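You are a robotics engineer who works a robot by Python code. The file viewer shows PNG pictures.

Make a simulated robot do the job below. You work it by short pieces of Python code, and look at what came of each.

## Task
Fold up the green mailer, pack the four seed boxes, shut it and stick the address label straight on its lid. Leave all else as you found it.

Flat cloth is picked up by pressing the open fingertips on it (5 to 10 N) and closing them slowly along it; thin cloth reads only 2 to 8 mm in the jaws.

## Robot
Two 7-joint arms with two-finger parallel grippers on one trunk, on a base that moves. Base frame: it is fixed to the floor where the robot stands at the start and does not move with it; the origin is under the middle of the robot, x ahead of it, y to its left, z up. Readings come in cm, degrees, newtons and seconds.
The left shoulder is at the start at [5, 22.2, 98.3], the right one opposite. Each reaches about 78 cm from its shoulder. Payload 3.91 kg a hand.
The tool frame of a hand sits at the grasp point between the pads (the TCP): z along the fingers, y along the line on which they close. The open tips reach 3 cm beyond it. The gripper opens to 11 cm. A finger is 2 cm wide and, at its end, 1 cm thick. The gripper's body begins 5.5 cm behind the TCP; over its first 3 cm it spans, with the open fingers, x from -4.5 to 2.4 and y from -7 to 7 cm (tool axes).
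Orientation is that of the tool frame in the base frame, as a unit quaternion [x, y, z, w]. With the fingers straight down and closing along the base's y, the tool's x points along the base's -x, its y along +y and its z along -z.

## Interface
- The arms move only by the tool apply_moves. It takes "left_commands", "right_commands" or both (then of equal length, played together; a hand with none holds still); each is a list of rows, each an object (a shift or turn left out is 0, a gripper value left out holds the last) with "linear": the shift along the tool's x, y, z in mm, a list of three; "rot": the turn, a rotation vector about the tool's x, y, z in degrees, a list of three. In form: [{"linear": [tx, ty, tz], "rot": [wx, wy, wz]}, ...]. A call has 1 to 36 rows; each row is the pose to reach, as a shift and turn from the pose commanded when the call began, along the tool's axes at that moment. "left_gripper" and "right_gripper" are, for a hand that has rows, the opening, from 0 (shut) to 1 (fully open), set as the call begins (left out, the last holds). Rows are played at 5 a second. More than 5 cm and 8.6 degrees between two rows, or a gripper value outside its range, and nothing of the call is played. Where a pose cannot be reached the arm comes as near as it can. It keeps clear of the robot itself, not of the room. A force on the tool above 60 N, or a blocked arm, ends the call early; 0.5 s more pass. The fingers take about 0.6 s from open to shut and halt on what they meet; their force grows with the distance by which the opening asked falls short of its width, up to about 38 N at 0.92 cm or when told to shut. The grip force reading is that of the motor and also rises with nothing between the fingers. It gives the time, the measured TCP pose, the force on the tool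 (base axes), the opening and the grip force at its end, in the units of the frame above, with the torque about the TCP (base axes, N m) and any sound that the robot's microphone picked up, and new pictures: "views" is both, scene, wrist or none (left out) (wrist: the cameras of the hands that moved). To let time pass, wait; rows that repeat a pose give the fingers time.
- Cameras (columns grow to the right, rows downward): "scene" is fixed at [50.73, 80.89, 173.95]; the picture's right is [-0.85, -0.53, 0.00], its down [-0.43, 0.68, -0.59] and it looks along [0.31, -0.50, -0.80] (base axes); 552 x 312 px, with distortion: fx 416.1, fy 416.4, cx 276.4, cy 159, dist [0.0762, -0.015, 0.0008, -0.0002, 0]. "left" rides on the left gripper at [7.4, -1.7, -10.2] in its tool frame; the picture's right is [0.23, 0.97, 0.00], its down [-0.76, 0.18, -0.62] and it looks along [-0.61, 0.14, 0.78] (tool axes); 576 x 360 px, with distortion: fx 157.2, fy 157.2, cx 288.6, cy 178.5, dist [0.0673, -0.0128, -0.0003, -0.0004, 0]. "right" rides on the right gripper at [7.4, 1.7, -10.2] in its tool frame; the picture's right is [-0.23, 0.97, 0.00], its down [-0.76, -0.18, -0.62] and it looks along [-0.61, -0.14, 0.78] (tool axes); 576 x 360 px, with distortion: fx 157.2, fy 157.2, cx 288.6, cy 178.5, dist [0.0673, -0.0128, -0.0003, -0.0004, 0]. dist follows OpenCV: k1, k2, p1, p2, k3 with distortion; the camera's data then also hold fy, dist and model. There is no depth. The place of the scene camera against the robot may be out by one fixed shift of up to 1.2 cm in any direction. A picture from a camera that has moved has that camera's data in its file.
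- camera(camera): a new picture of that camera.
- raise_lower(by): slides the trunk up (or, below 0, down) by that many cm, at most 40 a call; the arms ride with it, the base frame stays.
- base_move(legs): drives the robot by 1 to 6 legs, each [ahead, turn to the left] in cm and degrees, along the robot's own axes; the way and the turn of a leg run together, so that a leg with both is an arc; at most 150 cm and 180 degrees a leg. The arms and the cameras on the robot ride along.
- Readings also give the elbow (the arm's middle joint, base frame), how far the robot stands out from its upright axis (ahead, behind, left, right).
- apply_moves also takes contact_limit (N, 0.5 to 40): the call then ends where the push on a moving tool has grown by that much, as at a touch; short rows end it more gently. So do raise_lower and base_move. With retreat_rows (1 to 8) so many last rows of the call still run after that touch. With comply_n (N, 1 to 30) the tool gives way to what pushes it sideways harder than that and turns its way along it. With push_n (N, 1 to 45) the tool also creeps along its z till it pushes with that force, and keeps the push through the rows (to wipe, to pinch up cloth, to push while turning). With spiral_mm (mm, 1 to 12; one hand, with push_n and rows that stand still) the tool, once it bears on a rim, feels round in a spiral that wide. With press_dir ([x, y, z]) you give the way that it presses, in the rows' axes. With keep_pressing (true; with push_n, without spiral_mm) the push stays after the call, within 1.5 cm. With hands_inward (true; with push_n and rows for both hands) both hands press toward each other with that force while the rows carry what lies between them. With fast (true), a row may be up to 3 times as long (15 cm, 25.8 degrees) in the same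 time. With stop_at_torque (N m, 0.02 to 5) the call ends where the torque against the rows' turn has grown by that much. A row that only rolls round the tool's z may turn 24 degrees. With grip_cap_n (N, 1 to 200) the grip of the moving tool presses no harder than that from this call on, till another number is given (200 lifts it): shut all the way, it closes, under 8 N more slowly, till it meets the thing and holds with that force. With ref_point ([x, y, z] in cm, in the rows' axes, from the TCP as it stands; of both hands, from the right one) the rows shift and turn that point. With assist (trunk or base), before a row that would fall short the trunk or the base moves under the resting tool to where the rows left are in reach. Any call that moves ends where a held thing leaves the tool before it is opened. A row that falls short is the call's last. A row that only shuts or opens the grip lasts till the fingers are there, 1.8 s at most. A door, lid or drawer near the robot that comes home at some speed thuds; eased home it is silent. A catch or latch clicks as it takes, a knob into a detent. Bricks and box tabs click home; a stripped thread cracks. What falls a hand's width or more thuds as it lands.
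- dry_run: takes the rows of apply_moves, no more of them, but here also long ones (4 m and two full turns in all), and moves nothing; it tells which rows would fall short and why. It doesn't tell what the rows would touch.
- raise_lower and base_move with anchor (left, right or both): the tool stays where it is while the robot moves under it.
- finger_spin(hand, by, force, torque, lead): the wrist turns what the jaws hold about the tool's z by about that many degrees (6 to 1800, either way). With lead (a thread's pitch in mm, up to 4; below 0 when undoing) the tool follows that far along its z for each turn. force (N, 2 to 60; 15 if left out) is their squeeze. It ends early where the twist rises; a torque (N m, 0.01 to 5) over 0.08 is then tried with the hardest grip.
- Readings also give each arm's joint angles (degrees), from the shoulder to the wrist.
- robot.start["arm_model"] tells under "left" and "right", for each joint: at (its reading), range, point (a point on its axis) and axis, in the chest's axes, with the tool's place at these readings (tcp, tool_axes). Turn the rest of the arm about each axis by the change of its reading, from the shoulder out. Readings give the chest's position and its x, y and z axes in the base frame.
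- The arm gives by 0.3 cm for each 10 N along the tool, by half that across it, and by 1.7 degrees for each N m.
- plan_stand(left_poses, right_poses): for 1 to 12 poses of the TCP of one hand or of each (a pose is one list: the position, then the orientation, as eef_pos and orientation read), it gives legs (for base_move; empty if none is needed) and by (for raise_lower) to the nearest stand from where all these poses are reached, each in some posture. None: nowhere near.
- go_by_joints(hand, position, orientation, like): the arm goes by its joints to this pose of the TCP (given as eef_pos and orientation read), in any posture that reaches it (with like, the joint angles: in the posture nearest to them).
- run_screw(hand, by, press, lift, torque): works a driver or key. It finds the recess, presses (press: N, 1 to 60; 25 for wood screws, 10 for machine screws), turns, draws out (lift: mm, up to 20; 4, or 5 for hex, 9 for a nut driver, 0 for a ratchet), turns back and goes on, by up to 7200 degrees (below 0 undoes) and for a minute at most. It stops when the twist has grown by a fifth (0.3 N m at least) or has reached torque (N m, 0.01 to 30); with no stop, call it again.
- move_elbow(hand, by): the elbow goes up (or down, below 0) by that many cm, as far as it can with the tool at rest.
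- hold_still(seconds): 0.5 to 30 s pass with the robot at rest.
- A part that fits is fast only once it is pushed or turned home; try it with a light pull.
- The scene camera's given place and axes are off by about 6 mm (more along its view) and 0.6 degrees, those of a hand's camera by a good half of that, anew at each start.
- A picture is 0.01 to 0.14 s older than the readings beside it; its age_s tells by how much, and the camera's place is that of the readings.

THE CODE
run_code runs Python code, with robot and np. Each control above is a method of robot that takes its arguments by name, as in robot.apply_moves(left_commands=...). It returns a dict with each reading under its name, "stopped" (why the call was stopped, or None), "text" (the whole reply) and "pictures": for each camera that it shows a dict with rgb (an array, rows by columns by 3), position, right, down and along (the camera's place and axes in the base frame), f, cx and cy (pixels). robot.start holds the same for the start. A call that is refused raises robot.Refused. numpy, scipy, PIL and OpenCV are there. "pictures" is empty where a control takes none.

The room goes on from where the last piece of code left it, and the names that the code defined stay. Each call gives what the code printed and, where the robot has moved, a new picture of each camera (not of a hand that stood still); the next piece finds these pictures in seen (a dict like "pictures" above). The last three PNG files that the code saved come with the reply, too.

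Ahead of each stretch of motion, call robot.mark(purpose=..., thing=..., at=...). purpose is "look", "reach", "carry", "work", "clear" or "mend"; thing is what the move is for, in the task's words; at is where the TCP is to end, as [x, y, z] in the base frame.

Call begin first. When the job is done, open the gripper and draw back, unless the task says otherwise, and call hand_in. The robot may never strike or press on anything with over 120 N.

Request:
begin()

```text
The code runs in /workdir/runs/start0.
clock: 0.0
left_eef_pos: [45.09, 17.53, 100.21]
left_orientation: [0.0, 1.0, 0.0, 0.001]
left_wrist_force: [0.1, -0.2, -1.2]
left_wrist_torque: [-0.01, -0.02, -0.02]
left_gripper_width: 11.02
left_grasp_force: 0.1
left_joint angles: [107.8, 35.5, -75.5, 86.3, 104.3, -115.2, 55.9]
left_elbow: [29.11, 37.74, 106.84]
right_eef_pos: [36.24, -17.87, 95.11]
right_orientation: [-0.001, 1.0, 0.0, 0.001]
right_wrist_force: [-0.3, 0.3, -0.2]
right_wrist_torque: [-0.03, 0.03, -0.01]
right_gripper_width: 11.01
right_grasp_force: 0.1
right_joint angles: [95.5, 45.3, -64.1, 114.2, -73.0, 115.2, -106.4]
right_elbow: [27.12, -42.13, 101.11]
trunk travel left (down, up): [-22.5, 25.7]
robot x, y, heading: [0.17, -0.25, -0.3]
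stands out: [49.8, 29.3, 44.8, 49.0]
chest position: [-0.05, -0.01, 98.24]
chest axes: [[1.0, 0.0, 0.0], [0.0, 1.0, 0.0], [0.0, 0.0, 1.0]]
at 0 s; pictures: scene, right, left
```

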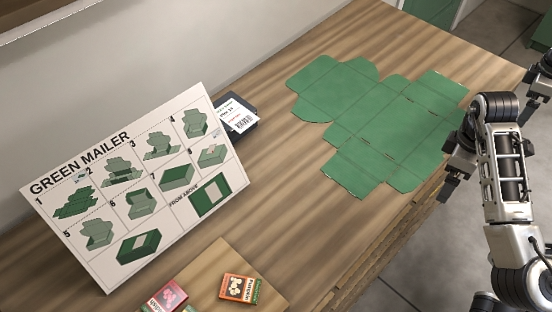

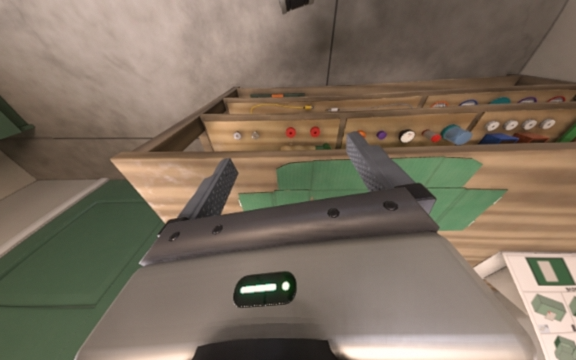

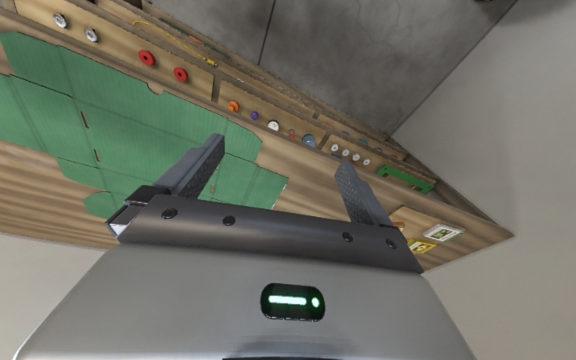

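```python
import cv2, json
from PIL import Image
S=robot.start
print(S.keys())
for k,p in S['pictures'].items():
    print(k,{a:(b if a!='rgb' else b.shape) for a,b in p.items()})
print(S['arm_model'])
def save(img,name,s=1):
    im=Image.fromarray(img)
    if s!=1: im=im.resize((int(im.width*s),int(im.height*s)),Image.LANCZOS)
    im.save(name)
sc=S['pictures']['scene']['rgb']
save(sc,'scene0.png',3)
save(sc[70:300,10:270],'card.png',5)
save(sc[40:215,270:490],'mailer.png',6)
```

```text
dict_keys(['stopped', 'text', 'clock', 'left_eef_pos', 'left_orientation', 'left_wrist_force', 'left_wrist_torque', 'left_gripper_width', 'left_grasp_force', 'left_joint angles', 'left_elbow', 'right_eef_pos', 'right_orientation', 'right_wrist_force', 'right_wrist_torque', 'right_gripper_width', 'right_grasp_force', 'right_joint angles', 'right_elbow', 'trunk travel left (down, up)', 'robot x, y, heading', 'stands out', 'chest position', 'chest axes', 'pictures', 'arm_model'])
scene {'position': array([ 50.73,  80.89, 173.95]), 'right': array([-0.8487, -0.5289,  0.    ]), 'down': array([-0.4253,  0.6825, -0.5943]), 'along': array([ 0.3143, -0.5044, -0.8042]), 'f': 416.1, 'cx': 276.4, 'cy': 159.0, 'fy': 416.4, 'dist': array([ 0.0762, -0.015 ,  0.0008, -0.0002,  0.    ]), 'model': 'radial', 'age_s': 0.105, 'rgb': (312, 552, 3)}
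right {'position': array([ 28.84, -16.31, 105.19]), 'right': array([ 2.262e-01,  9.741e-01, -2.000e-04]), 'down': array([ 0.7613, -0.1767,  0.6239]), 'along': array([ 0.6077, -0.1413, -0.7815]), 'f': 157.2, 'cx': 288.6, 'cy': 178.5, 'fy': 157.2, 'dist': array([ 0.0673, -0.0128, -0.0003, -0.0004,  0.    ]), 'model': 'radial', 'age_s': 0.117, 'rgb': (360, 576, 3)}
left {'position': array([ 37.6 ,  15.74, 110.42]), 'right': array([-2.277e-01,  9.737e-01,  9.000e-04]), 'down': array([0.7616, 0.1775, 0.6233]), 'along': array([ 0.6067,  0.1426, -0.7821]), 'f': 157.2, 'cx': 288.6, 'cy': 178.5, 'fy': 157.2, 'dist': array([ 0.0673, -0.0128, -0.0003, -0.0004,  0.    ]), 'model': 'radial', 'age_s': 0.106, 'rgb': (360, 576, 3)}
{'left': {'at': [107.8, 35.46, -75.51, 86.31, 104.25, -115.17, 55.95], 'range': [[-66.0, 170.0], [-23.0, 147.0], [-147.0, 147.0], [2.0, 144.0], [-164.0, 164.0], [-115.0, 115.0], [-172.0, 172.0]], 'point': [[5.0, 15.78, 0.0], [5.0, 22.22, 0.0], [11.92, 27.4, 2.22], [29.0, 37.91, 8.23], [35.16, 32.26, 12.6], [45.09, 17.58, 20.92], [45.09, 17.58, 15.42]], 'axis': [[0.0, -1.0, 0.0], [-0.3058, 0.0, 0.9521], [-0.7755, -0.5801, -0.2491], [0.4343, -0.2038, -0.8774], [-0.5072, 0.7496, -0.4252], [-0.8284, -0.5601, 0.0007], [0.0006, 0.0003, 1.0]], 'slides': [False, False, False, False, False, False, False], 'tcp': [45.08, 17.58, 1.92], 'tool_axes': [[-1.0, -0.0003, 0.0006], [-0.0003, 1.0, -0.0003], [-0.0006, -0.0003, -1.0]]}, 'right': {'at': [95.51, 45.31, -64.1, 114.16, -73.01, 115.16, -106.44], 'range': [[-66.0, 170.0], [-23.0, 147.0], [-147.0, 147.0], [2.0, 144.0], [-164.0, 164.0], [-115.0, 115.0], [-172.0, 172.0]], 'point': [[5.0, -15.78, 0.0], [5.0, -22.22, 0.0], [11.25, -28.57, 0.6], [27.02, -42.12, 3.0], [31.15, -34.89, 7.45], [36.16, -17.89, 15.77], [36.16, -17.89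, 10.27]], 'axis': [[0.0, -1.0, 0.0], [0.096, 0.0, -0.9954], [0.7, -0.7109, 0.0675], [-0.3954, -0.3071, 0.8656], [0.2561, 0.8682, 0.425], [-0.9591, 0.283, -0.0002], [0.0001, -0.0002, -1.0]], 'slides': [False, False, False, False, False, False, False], 'tcp': [36.16, -17.89, -3.23], 'tool_axes': [[-1.0, -0.0001, -0.0001], [-0.0001, 1.0, -0.0002], [0.0001, -0.0002, -1.0]]}}
at 0 s; pictures: scene0.png, card.png, mailer.png
```

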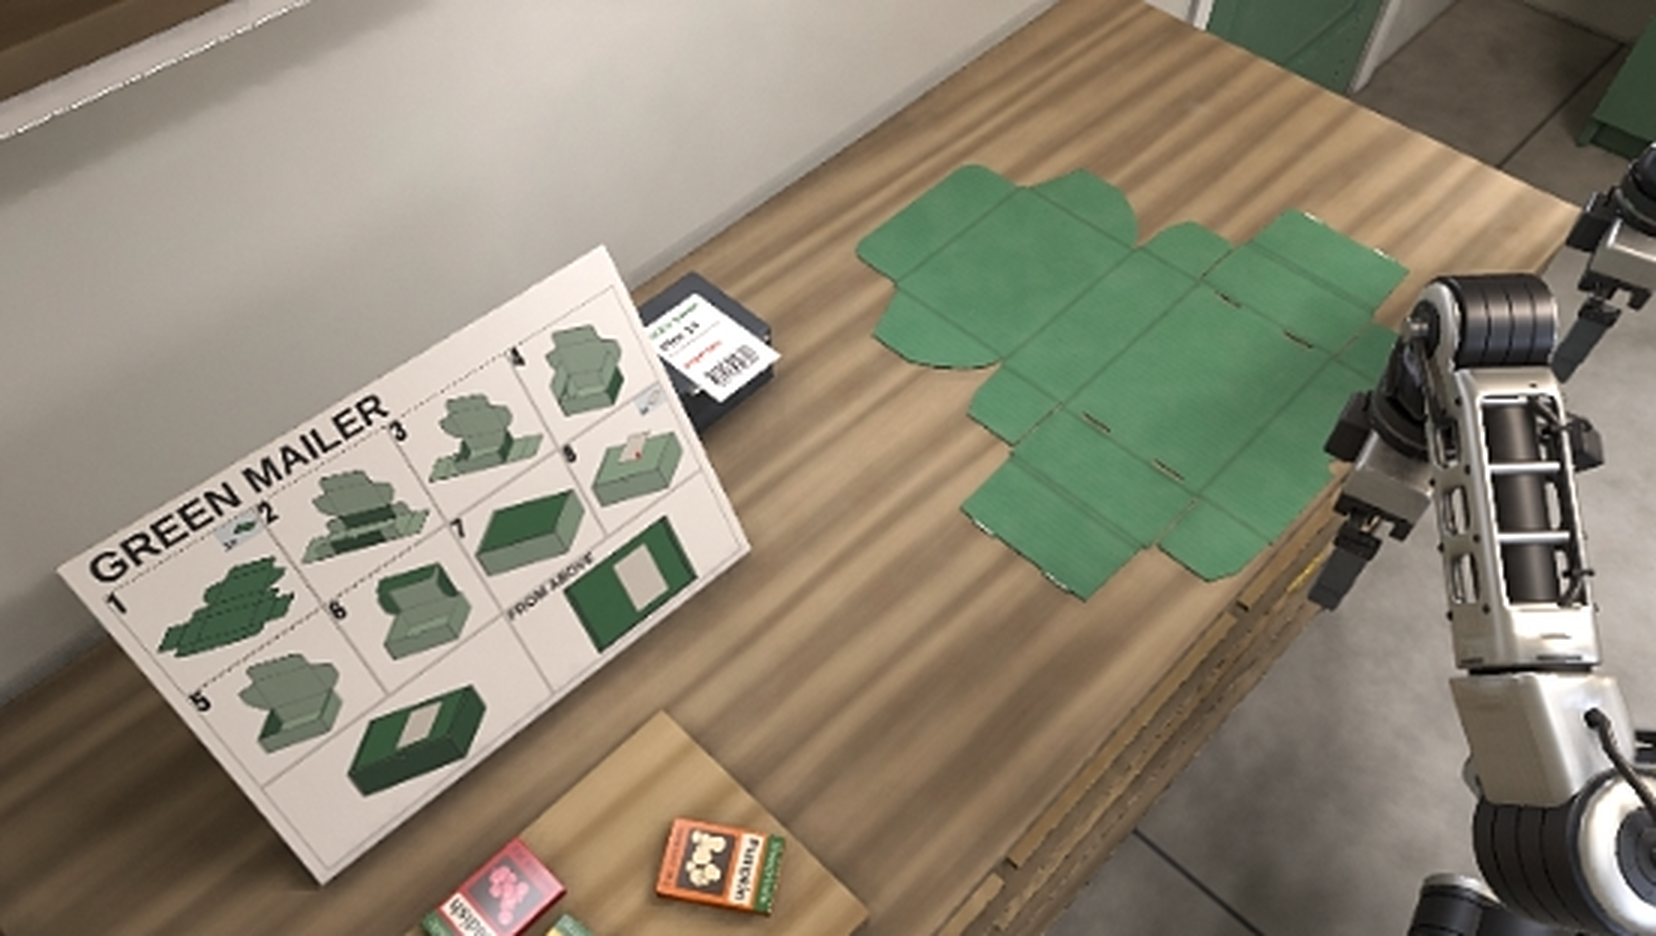

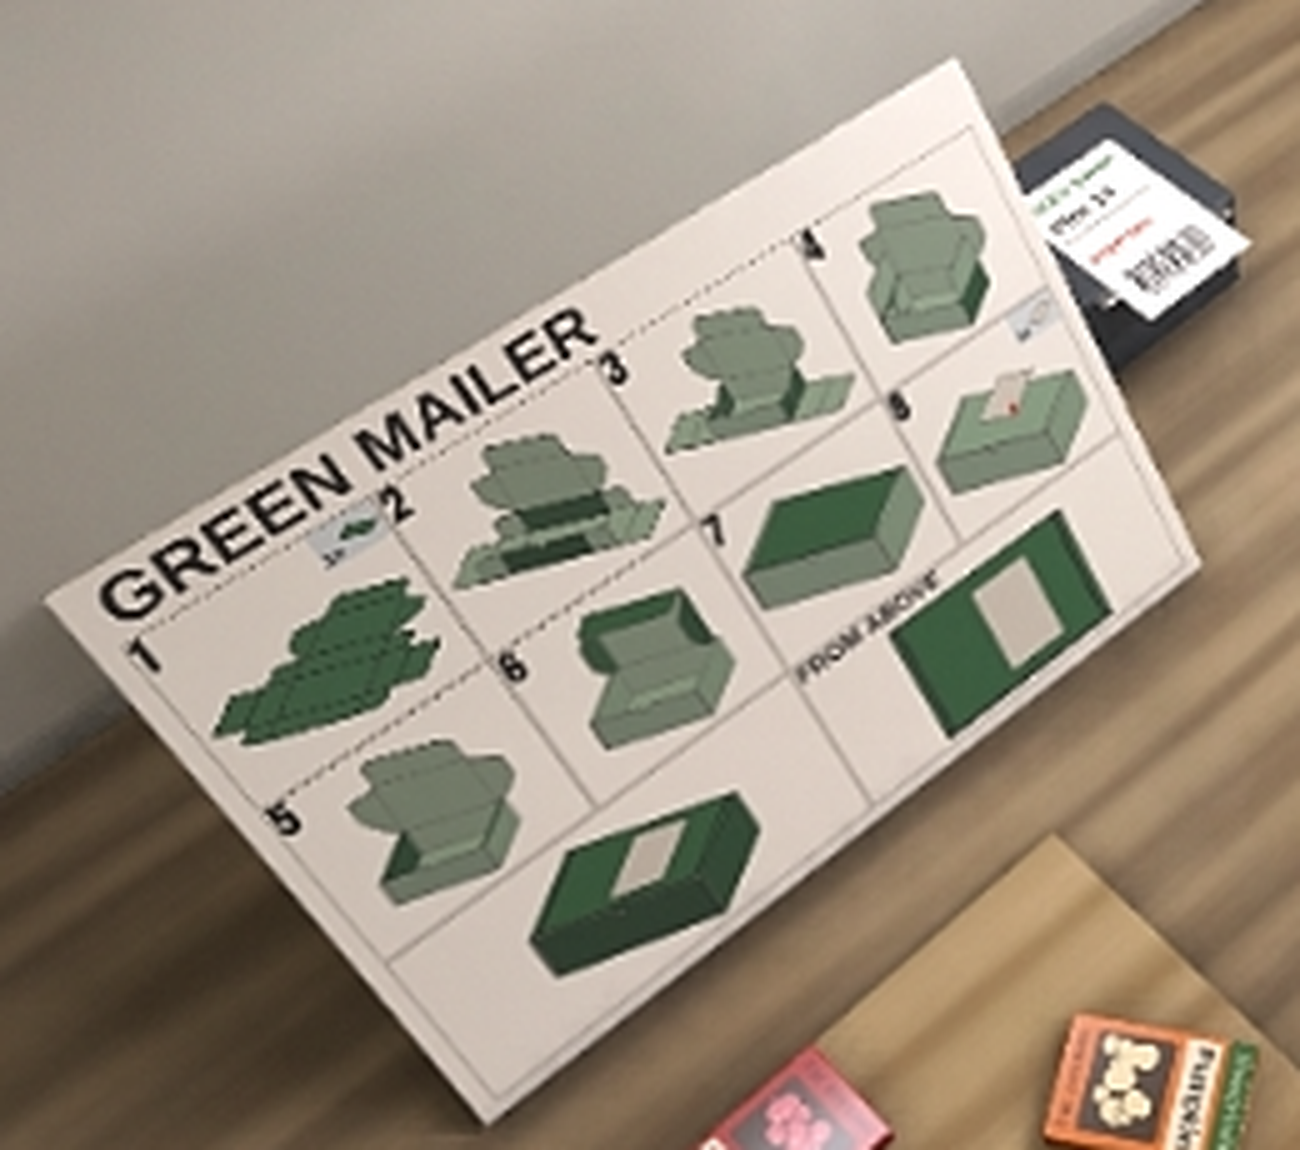

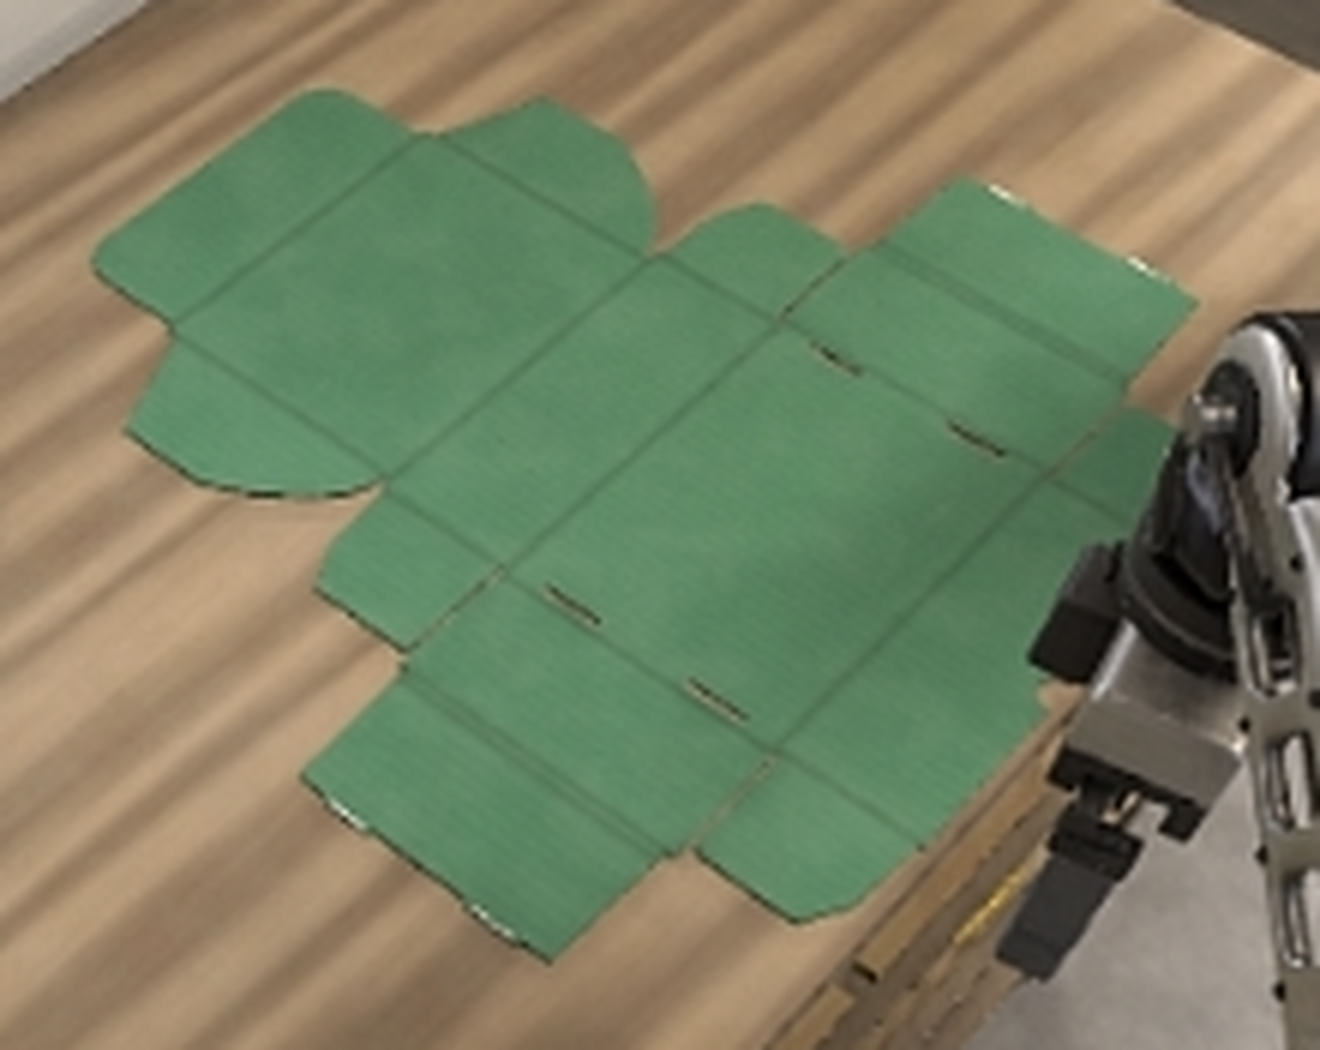

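```python
def K(p): return np.array([[p['f'],0,p['cx']],[0,p['fy'],p['cy']],[0,0,1.]])
def Rm(p): return np.stack([p['right'],p['down'],p['along']])
def ray(p,uv):
    n=cv2.undistortPointsIter(np.array([[uv]],float),K(p),np.array(p['dist'],float),None,None,(3,100,1e-9))[0,0]
    d=Rm(p).T@np.array([n[0],n[1],1.]); return d/np.linalg.norm(d)
def onz(p,uv,z):
    d=ray(p,uv); o=np.array(p['position']); return o+d*(z-o[2])/d[2]
def proj(p,P):
    P=np.atleast_2d(np.array(P,float)); c=(P-np.array(p['position']))@Rm(p).T
    x=c[:,0]/c[:,2];y=c[:,1]/c[:,2];r2=x*x+y*y;k1,k2,p1,p2,k3=p['dist']
    g=1+k1*r2+k2*r2*r2
    xd=x*g+2*p1*x*y+p2*(r2+2*x*x); yd=y*g+p1*(r2+2*y*y)+2*p2*x*y
    uv=np.stack([p['f']*xd+p['cx'],p['fy']*yd+p['cy']],1)
    uv[(c[:,2]<=0)|(r2>5.5)]=-1e4
    return uv
def tri(obs):
    A=np.zeros((3,3));b=np.zeros(3)
    for p,uv in obs:
        d=ray(p,uv);M=np.eye(3)-np.outer(d,d);A+=M;b+=M@np.array(p['position'])
    X=np.linalg.solve(A,b)
    return X,[float(np.linalg.norm(np.cross(X-np.array(p['position']),ray(p,uv)))) for p,uv in obs]
def avg(cam,n=8):
    ps=[robot.camera(camera=cam)['pictures'][cam] for _ in range(n)]
    p=dict(ps[-1]); p['rgb']=np.mean([q['rgb'] for q in ps],0).round().astype(np.uint8); return p
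P0={c:avg(c) for c in ['scene','left','right']}
save(P0['left']['rgb'],'l.png',3)
save(P0['right']['rgb'],'r.png',3)
print(robot.camera(camera='scene')['text'])
```

```text
taken
at 0 s; pictures: l.png, r.png
```

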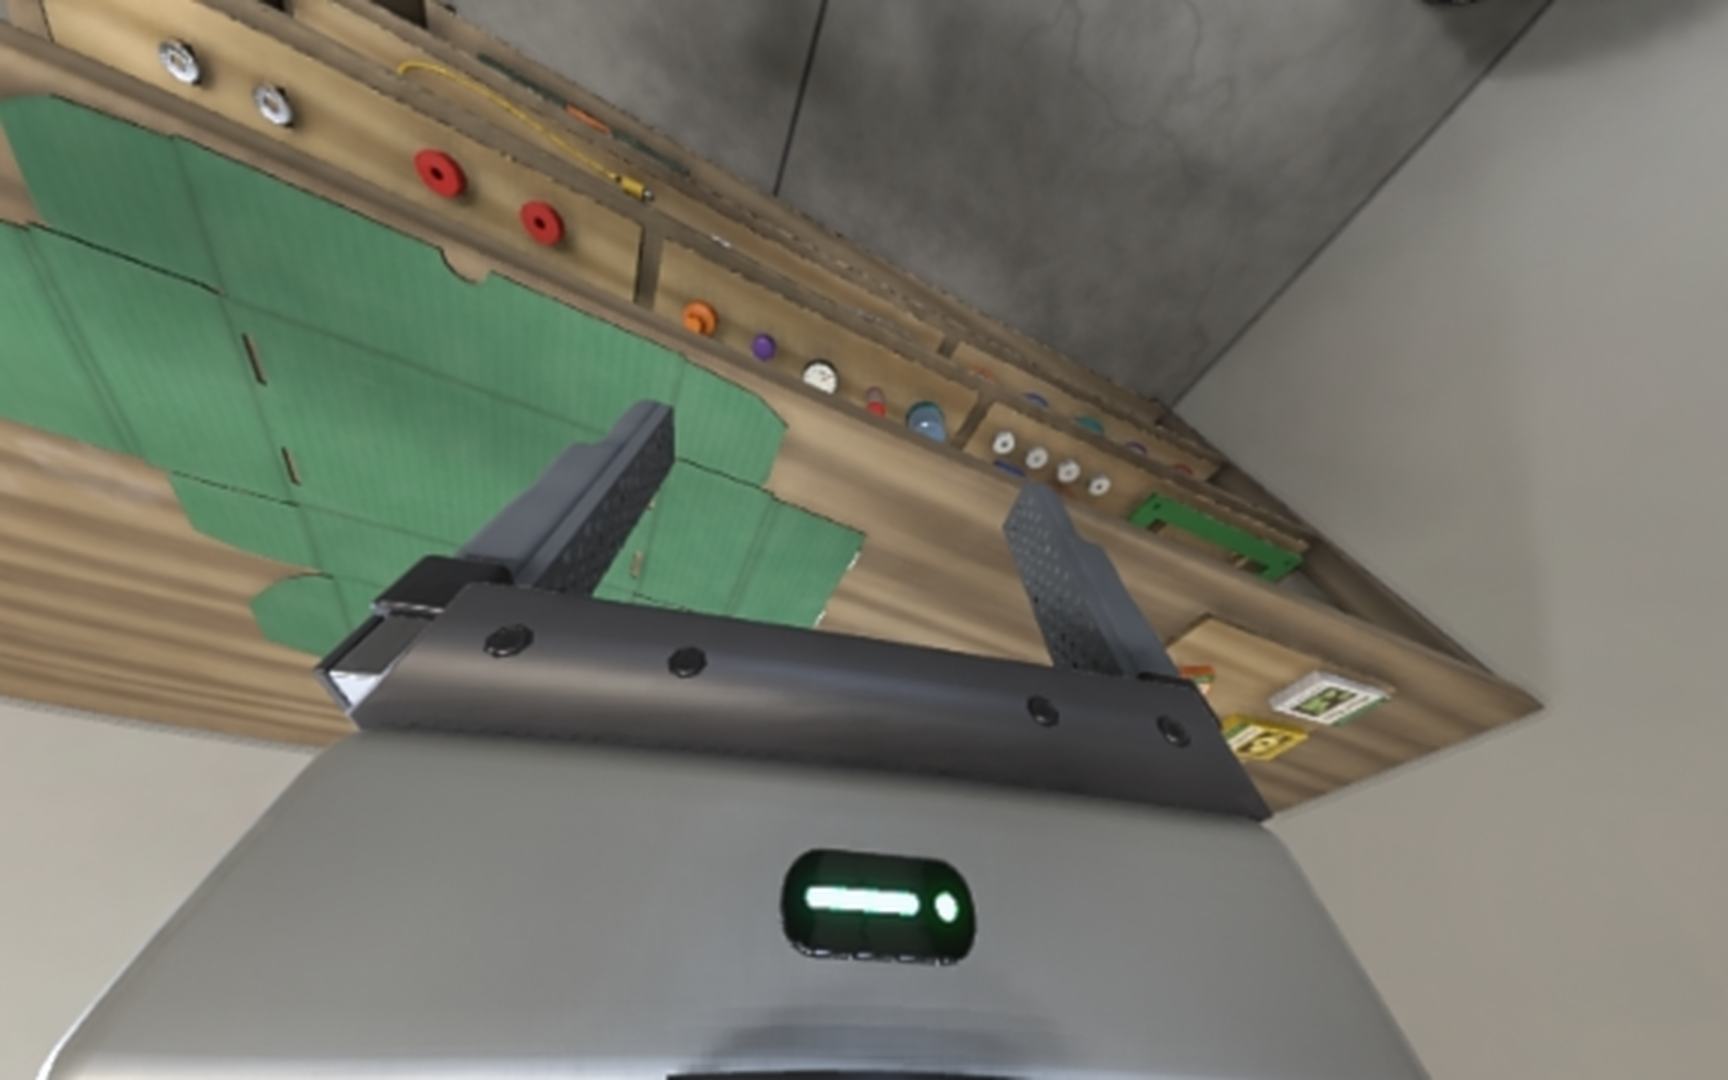

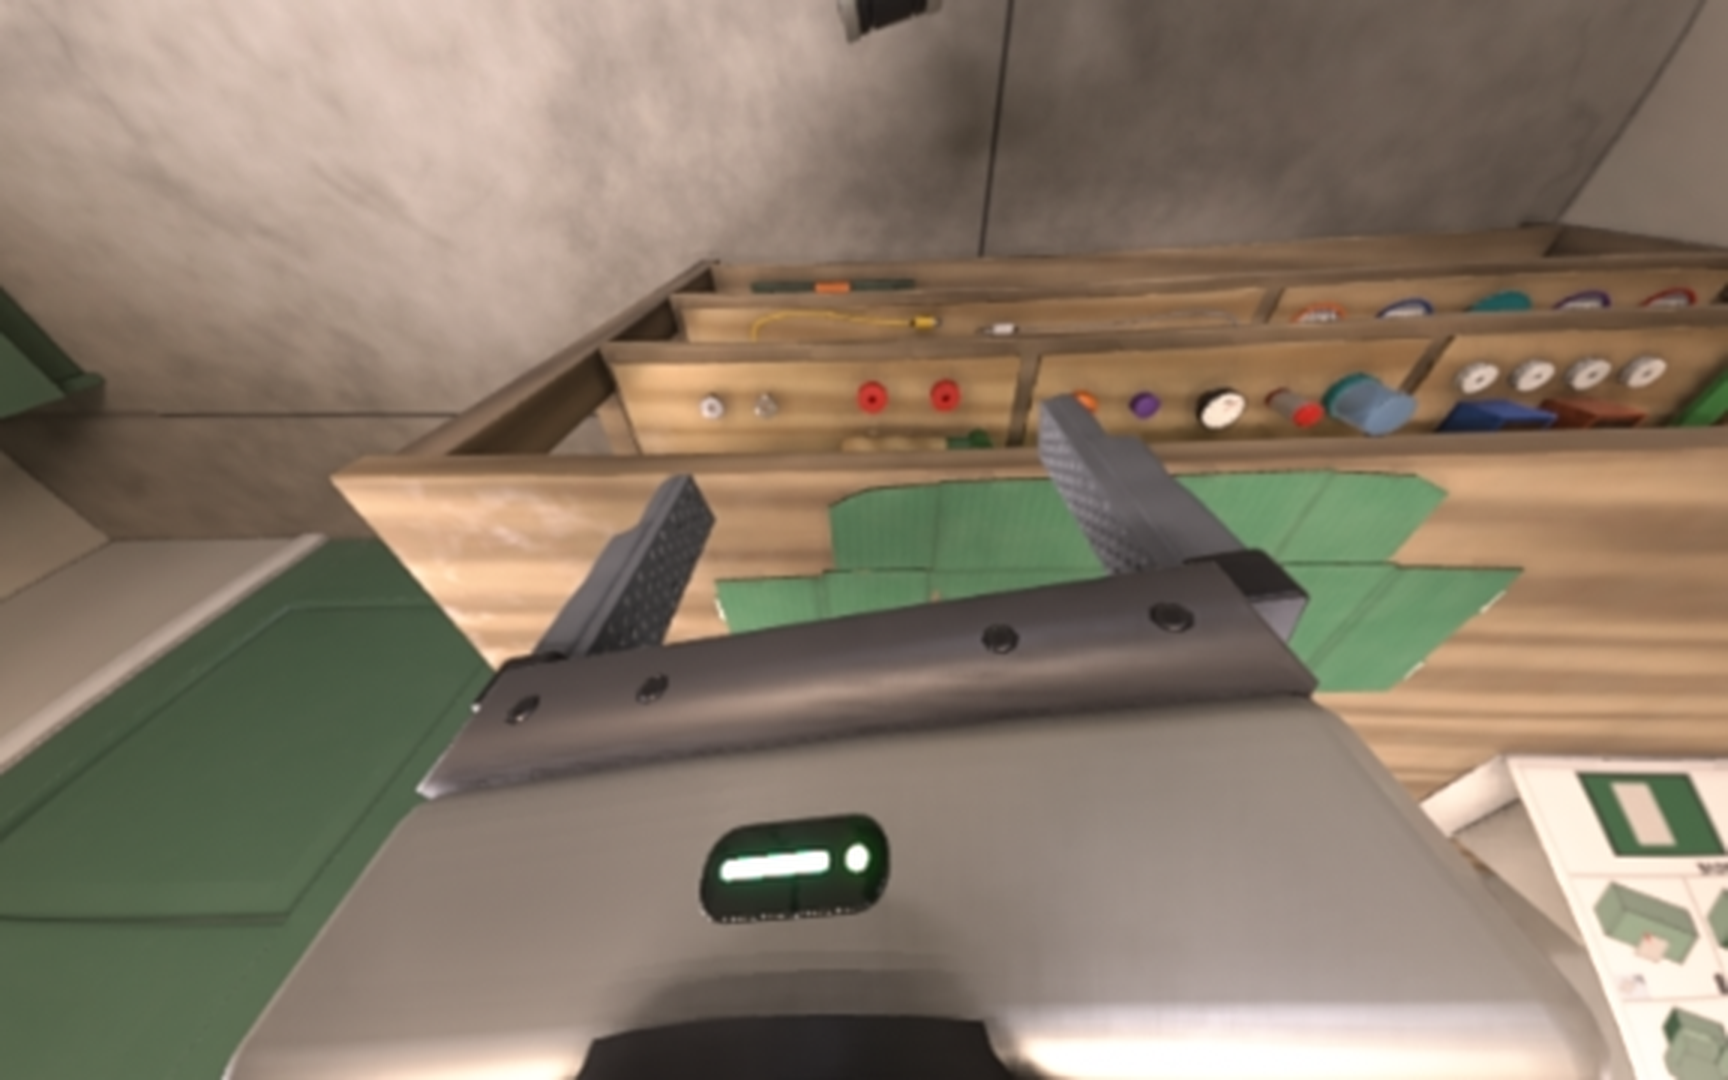

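```python
def u3(x,y,s=3,ox=0,oy=0): return ((x+.5)/s-.5+ox,(y+.5)/s-.5+oy)
sc,L,R=P0['scene'],P0['left'],P0['right']
print(tri([(sc,u3(550,963,6,270,40)),(L,u3(865,533)),(R,u3(1523,569))]))
print(tri([(L,u3(865,533)),(R,u3(1523,569))]))
print(tri([(sc,u3(800,922,6,270,40)),(L,u3(789,426)),(R,u3(1448,492))]))
print(tri([(L,u3(789,426)),(R,u3(1448,492))]))
print(tri([(sc,u3(1199,302,6,270,40)),(R,u3(716,580))]))
print(tri([(sc,u3(977,438,6,270,40)),(L,u3(255,359))]))
print(tri([(sc,u3(838,358,6,270,40)),(L,u3(291,467))]))
def ortho(p,z,x0,x1,y0,y1,s=20,grid=5):
    # up = +x, left = +y
    H=int((x1-x0)*s);W=int((y1-y0)*s)
    xs=x1-(np.arange(H)+.5)/s; ys=y1-(np.arange(W)+.5)/s
    X,Y=np.meshgrid(xs,ys,indexing='ij')
    uv=proj(p,np.stack([X.ravel(),Y.ravel(),np.full(X.size,z)],1)).astype(np.float32)
    im=cv2.remap(p['rgb'],uv[:,0].reshape(H,W),uv[:,1].reshape(H,W),cv2.INTER_CUBIC)
    if grid:
        for x in np.arange(np.ceil(x0/grid)*grid,x1,grid):
            r=int((x1-x)*s); cv2.putText(im,'%g'%x,(2,r+4),0,.45,(255,255,0),1)
            for y in np.arange(np.ceil(y0/grid)*grid,y1,grid):
                c=int((y1-y)*s); cv2.drawMarker(im,(c,r),(255,255,0),cv2.MARKER_CROSS,7,1)
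        for y in np.arange(np.ceil(y0/grid)*grid,y1,grid):
            c=int((y1-y)*s); cv2.putText(im,'%g'%y,(c-10,14),0,.45,(255,255,0),1)
    return im
```

```text
(array([61.39364019, 21.35366017, 79.70378135]), [0.2752097218818328, 0.31743152670518426, 0.26387818341739205])
(array([60.78533165, 21.01628225, 80.18916422]), [0.04682627096489947, 0.04682627096489909])
(array([53.12566545, 13.84061008, 79.88543703]), [0.19356350964138208, 0.14872712218166645, 0.0936644359397345])
(array([52.94896001, 13.809801  , 79.99227958]), [0.03784320600615637, 0.037843206006161596])
(array([ 50.18223956, -32.812657  ,  79.91372862]), [0.20925292306346227, 0.20925292306347384])
(array([ 56.66672111, -18.23916361,  79.4525115 ]), [0.10416958713368264, 0.1041695871336698])
(array([ 64.633561  , -19.65126466,  79.68444085]), [0.13436725423016943, 0.13436725423017298])
at 0 s; pictures: none, as the robot has not moved
```

```python
save(ortho(sc,79.8,40,110,-45,35,18),'o1.png')
save(ortho(L,80.1,40,95,-45,35,18),'o2.png')
save(ortho(sc,80,40,125,-60,100,9,10),'o3.png')
```

```text
at 0 s; pictures: o1.png, o2.png, o3.png
```

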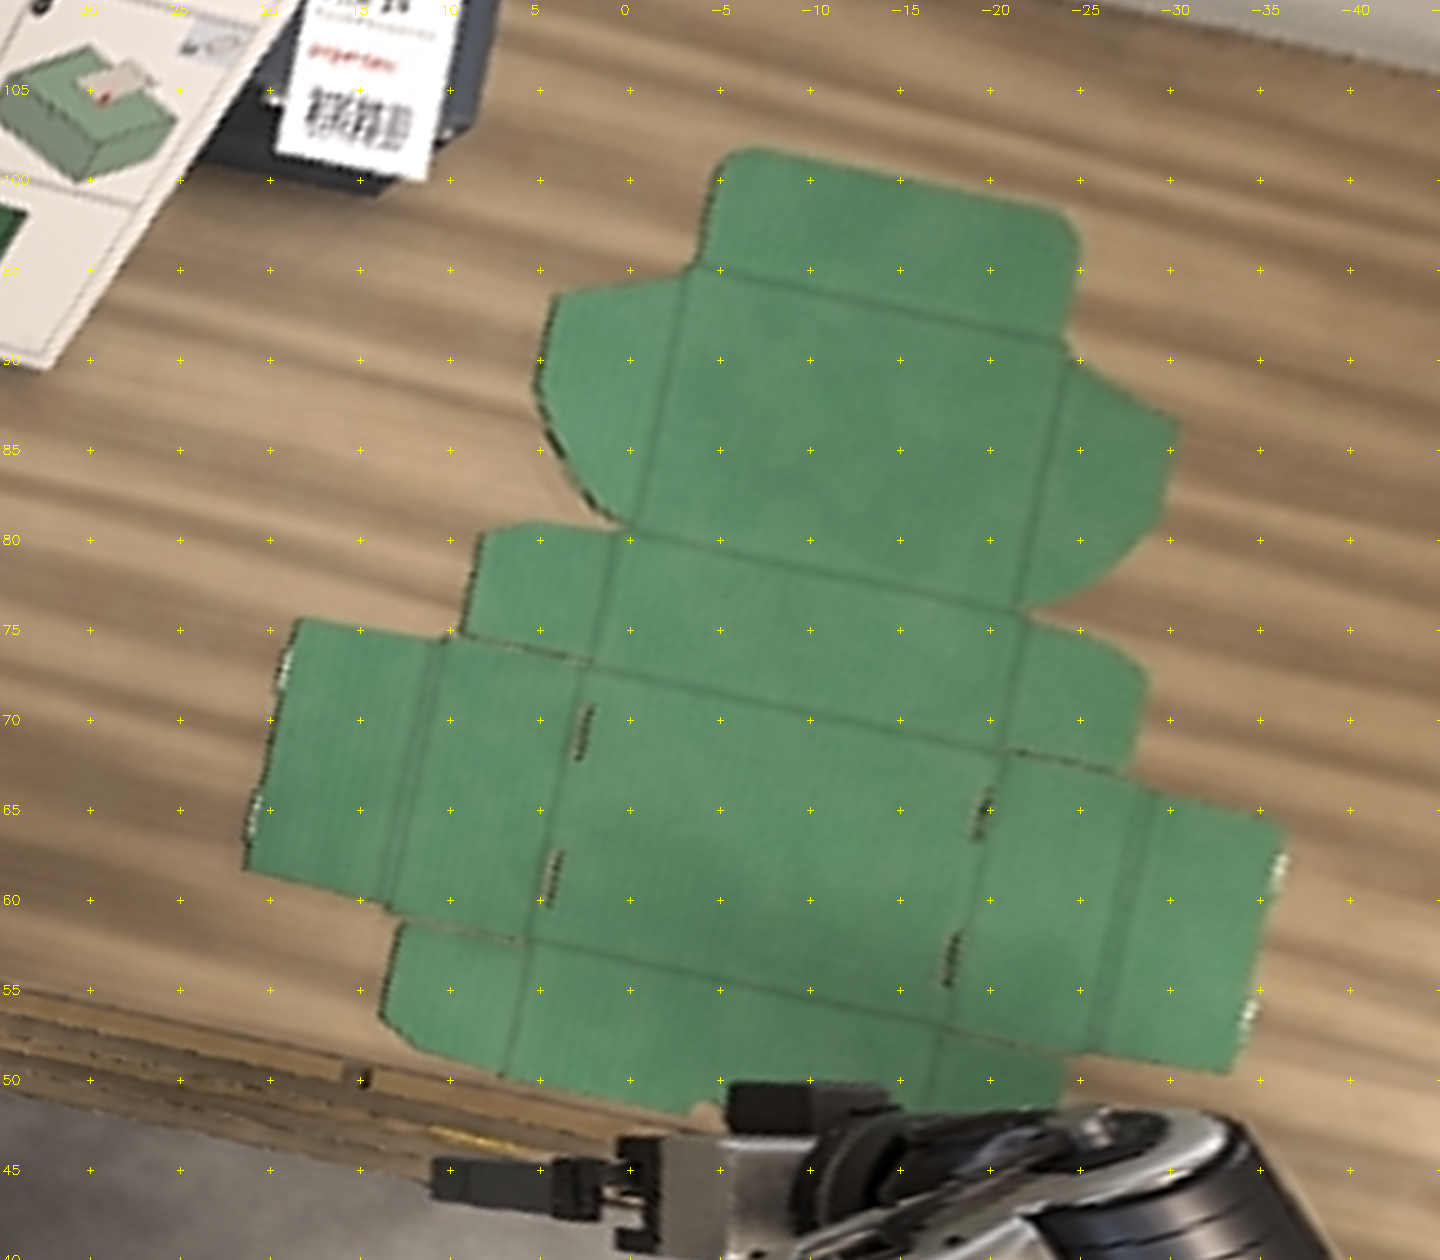

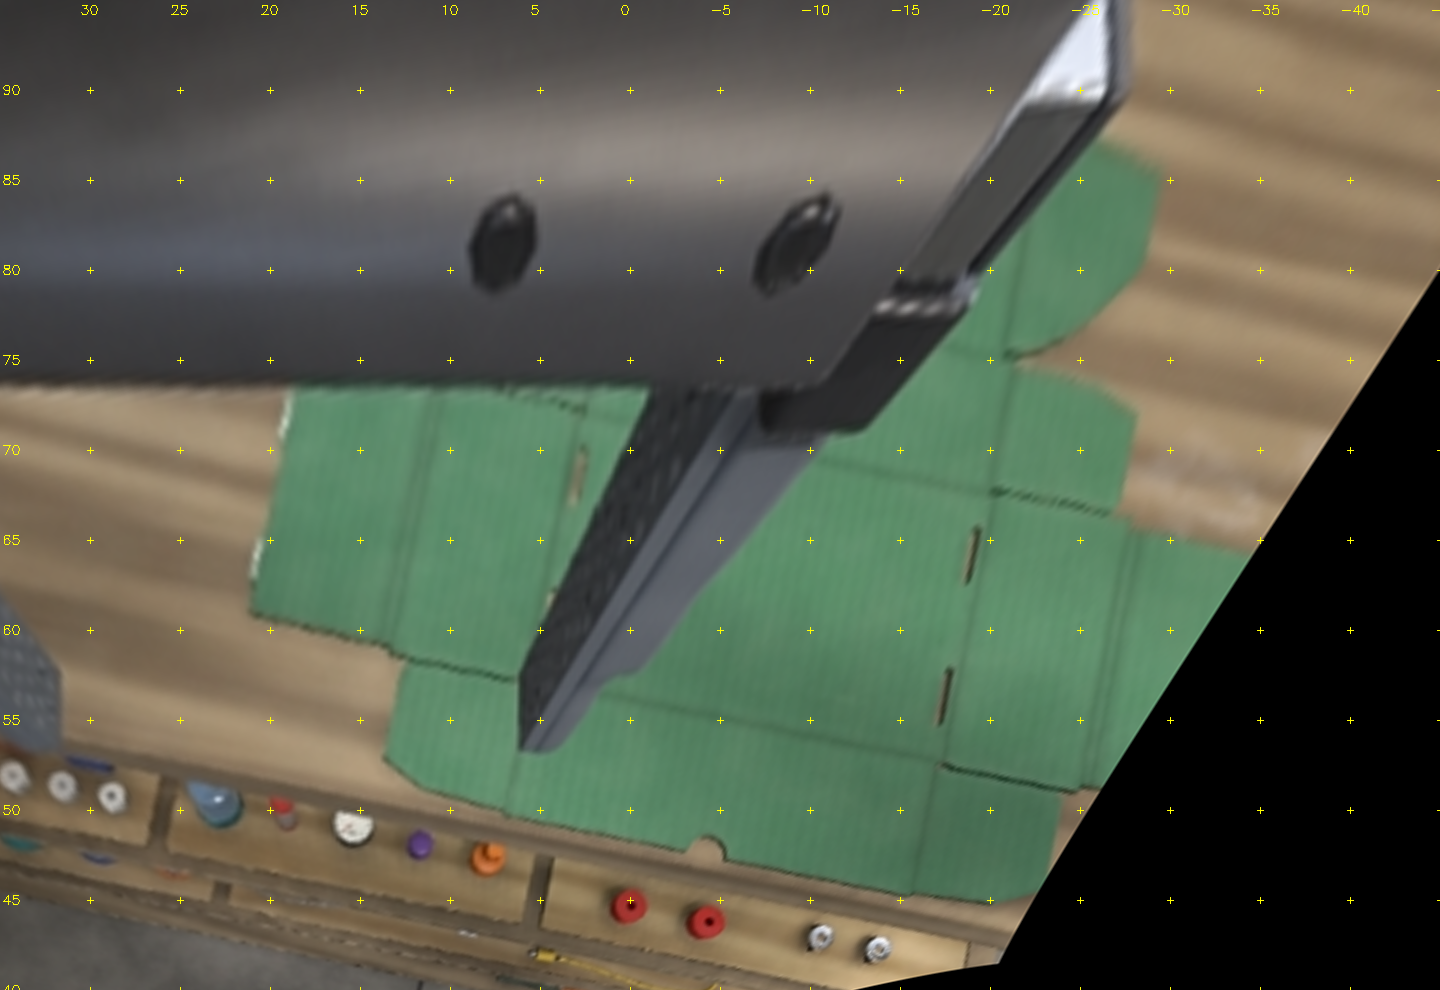

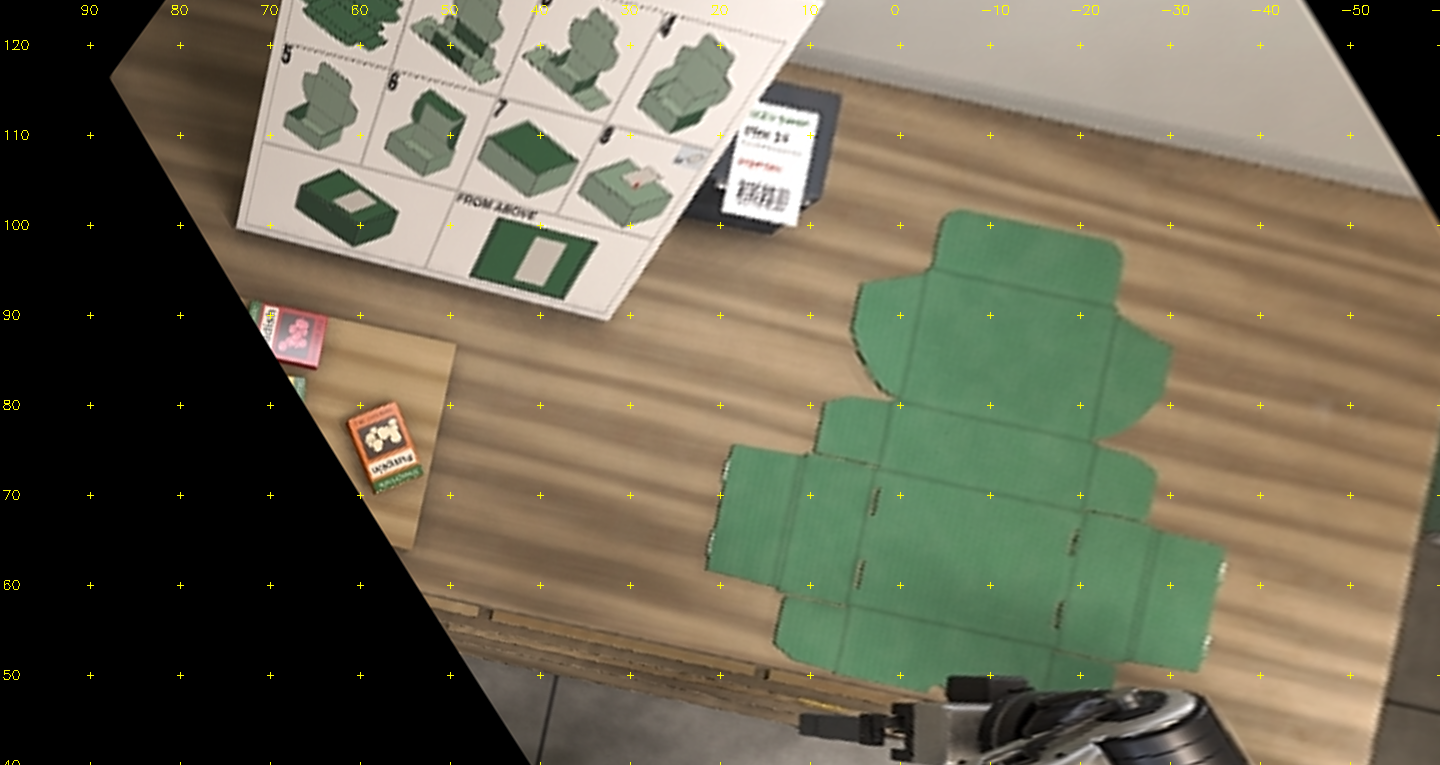

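```python
from scipy.spatial.transform import Rotation as Rot, Slerp
class Fr:
    def __init__(s,x,y,a,z=80.): s.o=np.array([x,y,z],float); s.a=a; s.R=Rot.from_euler('z',a,degrees=True).as_matrix()
    def w(s,p): return np.array(p,float)@s.R.T+s.o
    def l(s,P): return (np.array(P,float)-s.o)@s.R
def orthoF(p,F,z,x0,x1,y0,y1,s=20,grid=5):
    H=int((x1-x0)*s);W=int((y1-y0)*s)
    xs=x1-(np.arange(H)+.5)/s; ys=y1-(np.arange(W)+.5)/s
    X,Y=np.meshgrid(xs,ys,indexing='ij')
    uv=proj(p,F.w(np.stack([X.ravel(),Y.ravel(),np.full(X.size,z)],1))).astype(np.float32)
    im=cv2.remap(p['rgb'],uv[:,0].reshape(H,W),uv[:,1].reshape(H,W),cv2.INTER_CUBIC)
    if grid:
        for x in np.arange(np.ceil(x0/grid)*grid,x1,grid):
            r=int((x1-x)*s); cv2.putText(im,'%g'%x,(2,r+4),0,.45,(255,255,0),1)
            for y in np.arange(np.ceil(y0/grid)*grid,y1,grid):
                c=int((y1-y)*s); cv2.drawMarker(im,(c,r),(255,255,0),cv2.MARKER_CROSS,7,1)
        for y in np.arange(np.ceil(y0/grid)*grid,y1,grid):
            c=int((y1-y)*s); cv2.putText(im,'%g'%y,(c-10,14),0,.45,(255,255,0),1)
    return im
def enh(im,g=2.0):
    m=cv2.GaussianBlur(im,(0,0),25).astype(float); return np.clip(m+(im-m)*g,0,255).astype(np.uint8)
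B=Fr(62.5,-7.4,-12.0)
sc=avg('scene',24)
save(enh(orthoF(sc,B,-0.1,-20,42,-32,32,24)),'o1.png')
save(enh(orthoF(L,B,0.1,-20,25,-32,32,24)),'o2.png')
save(enh(orthoF(R,B,0.1,-20,15,-32,32,24)),'o3.png')
```

```text
at 0 s; pictures: o1.png, o2.png, o3.png
```

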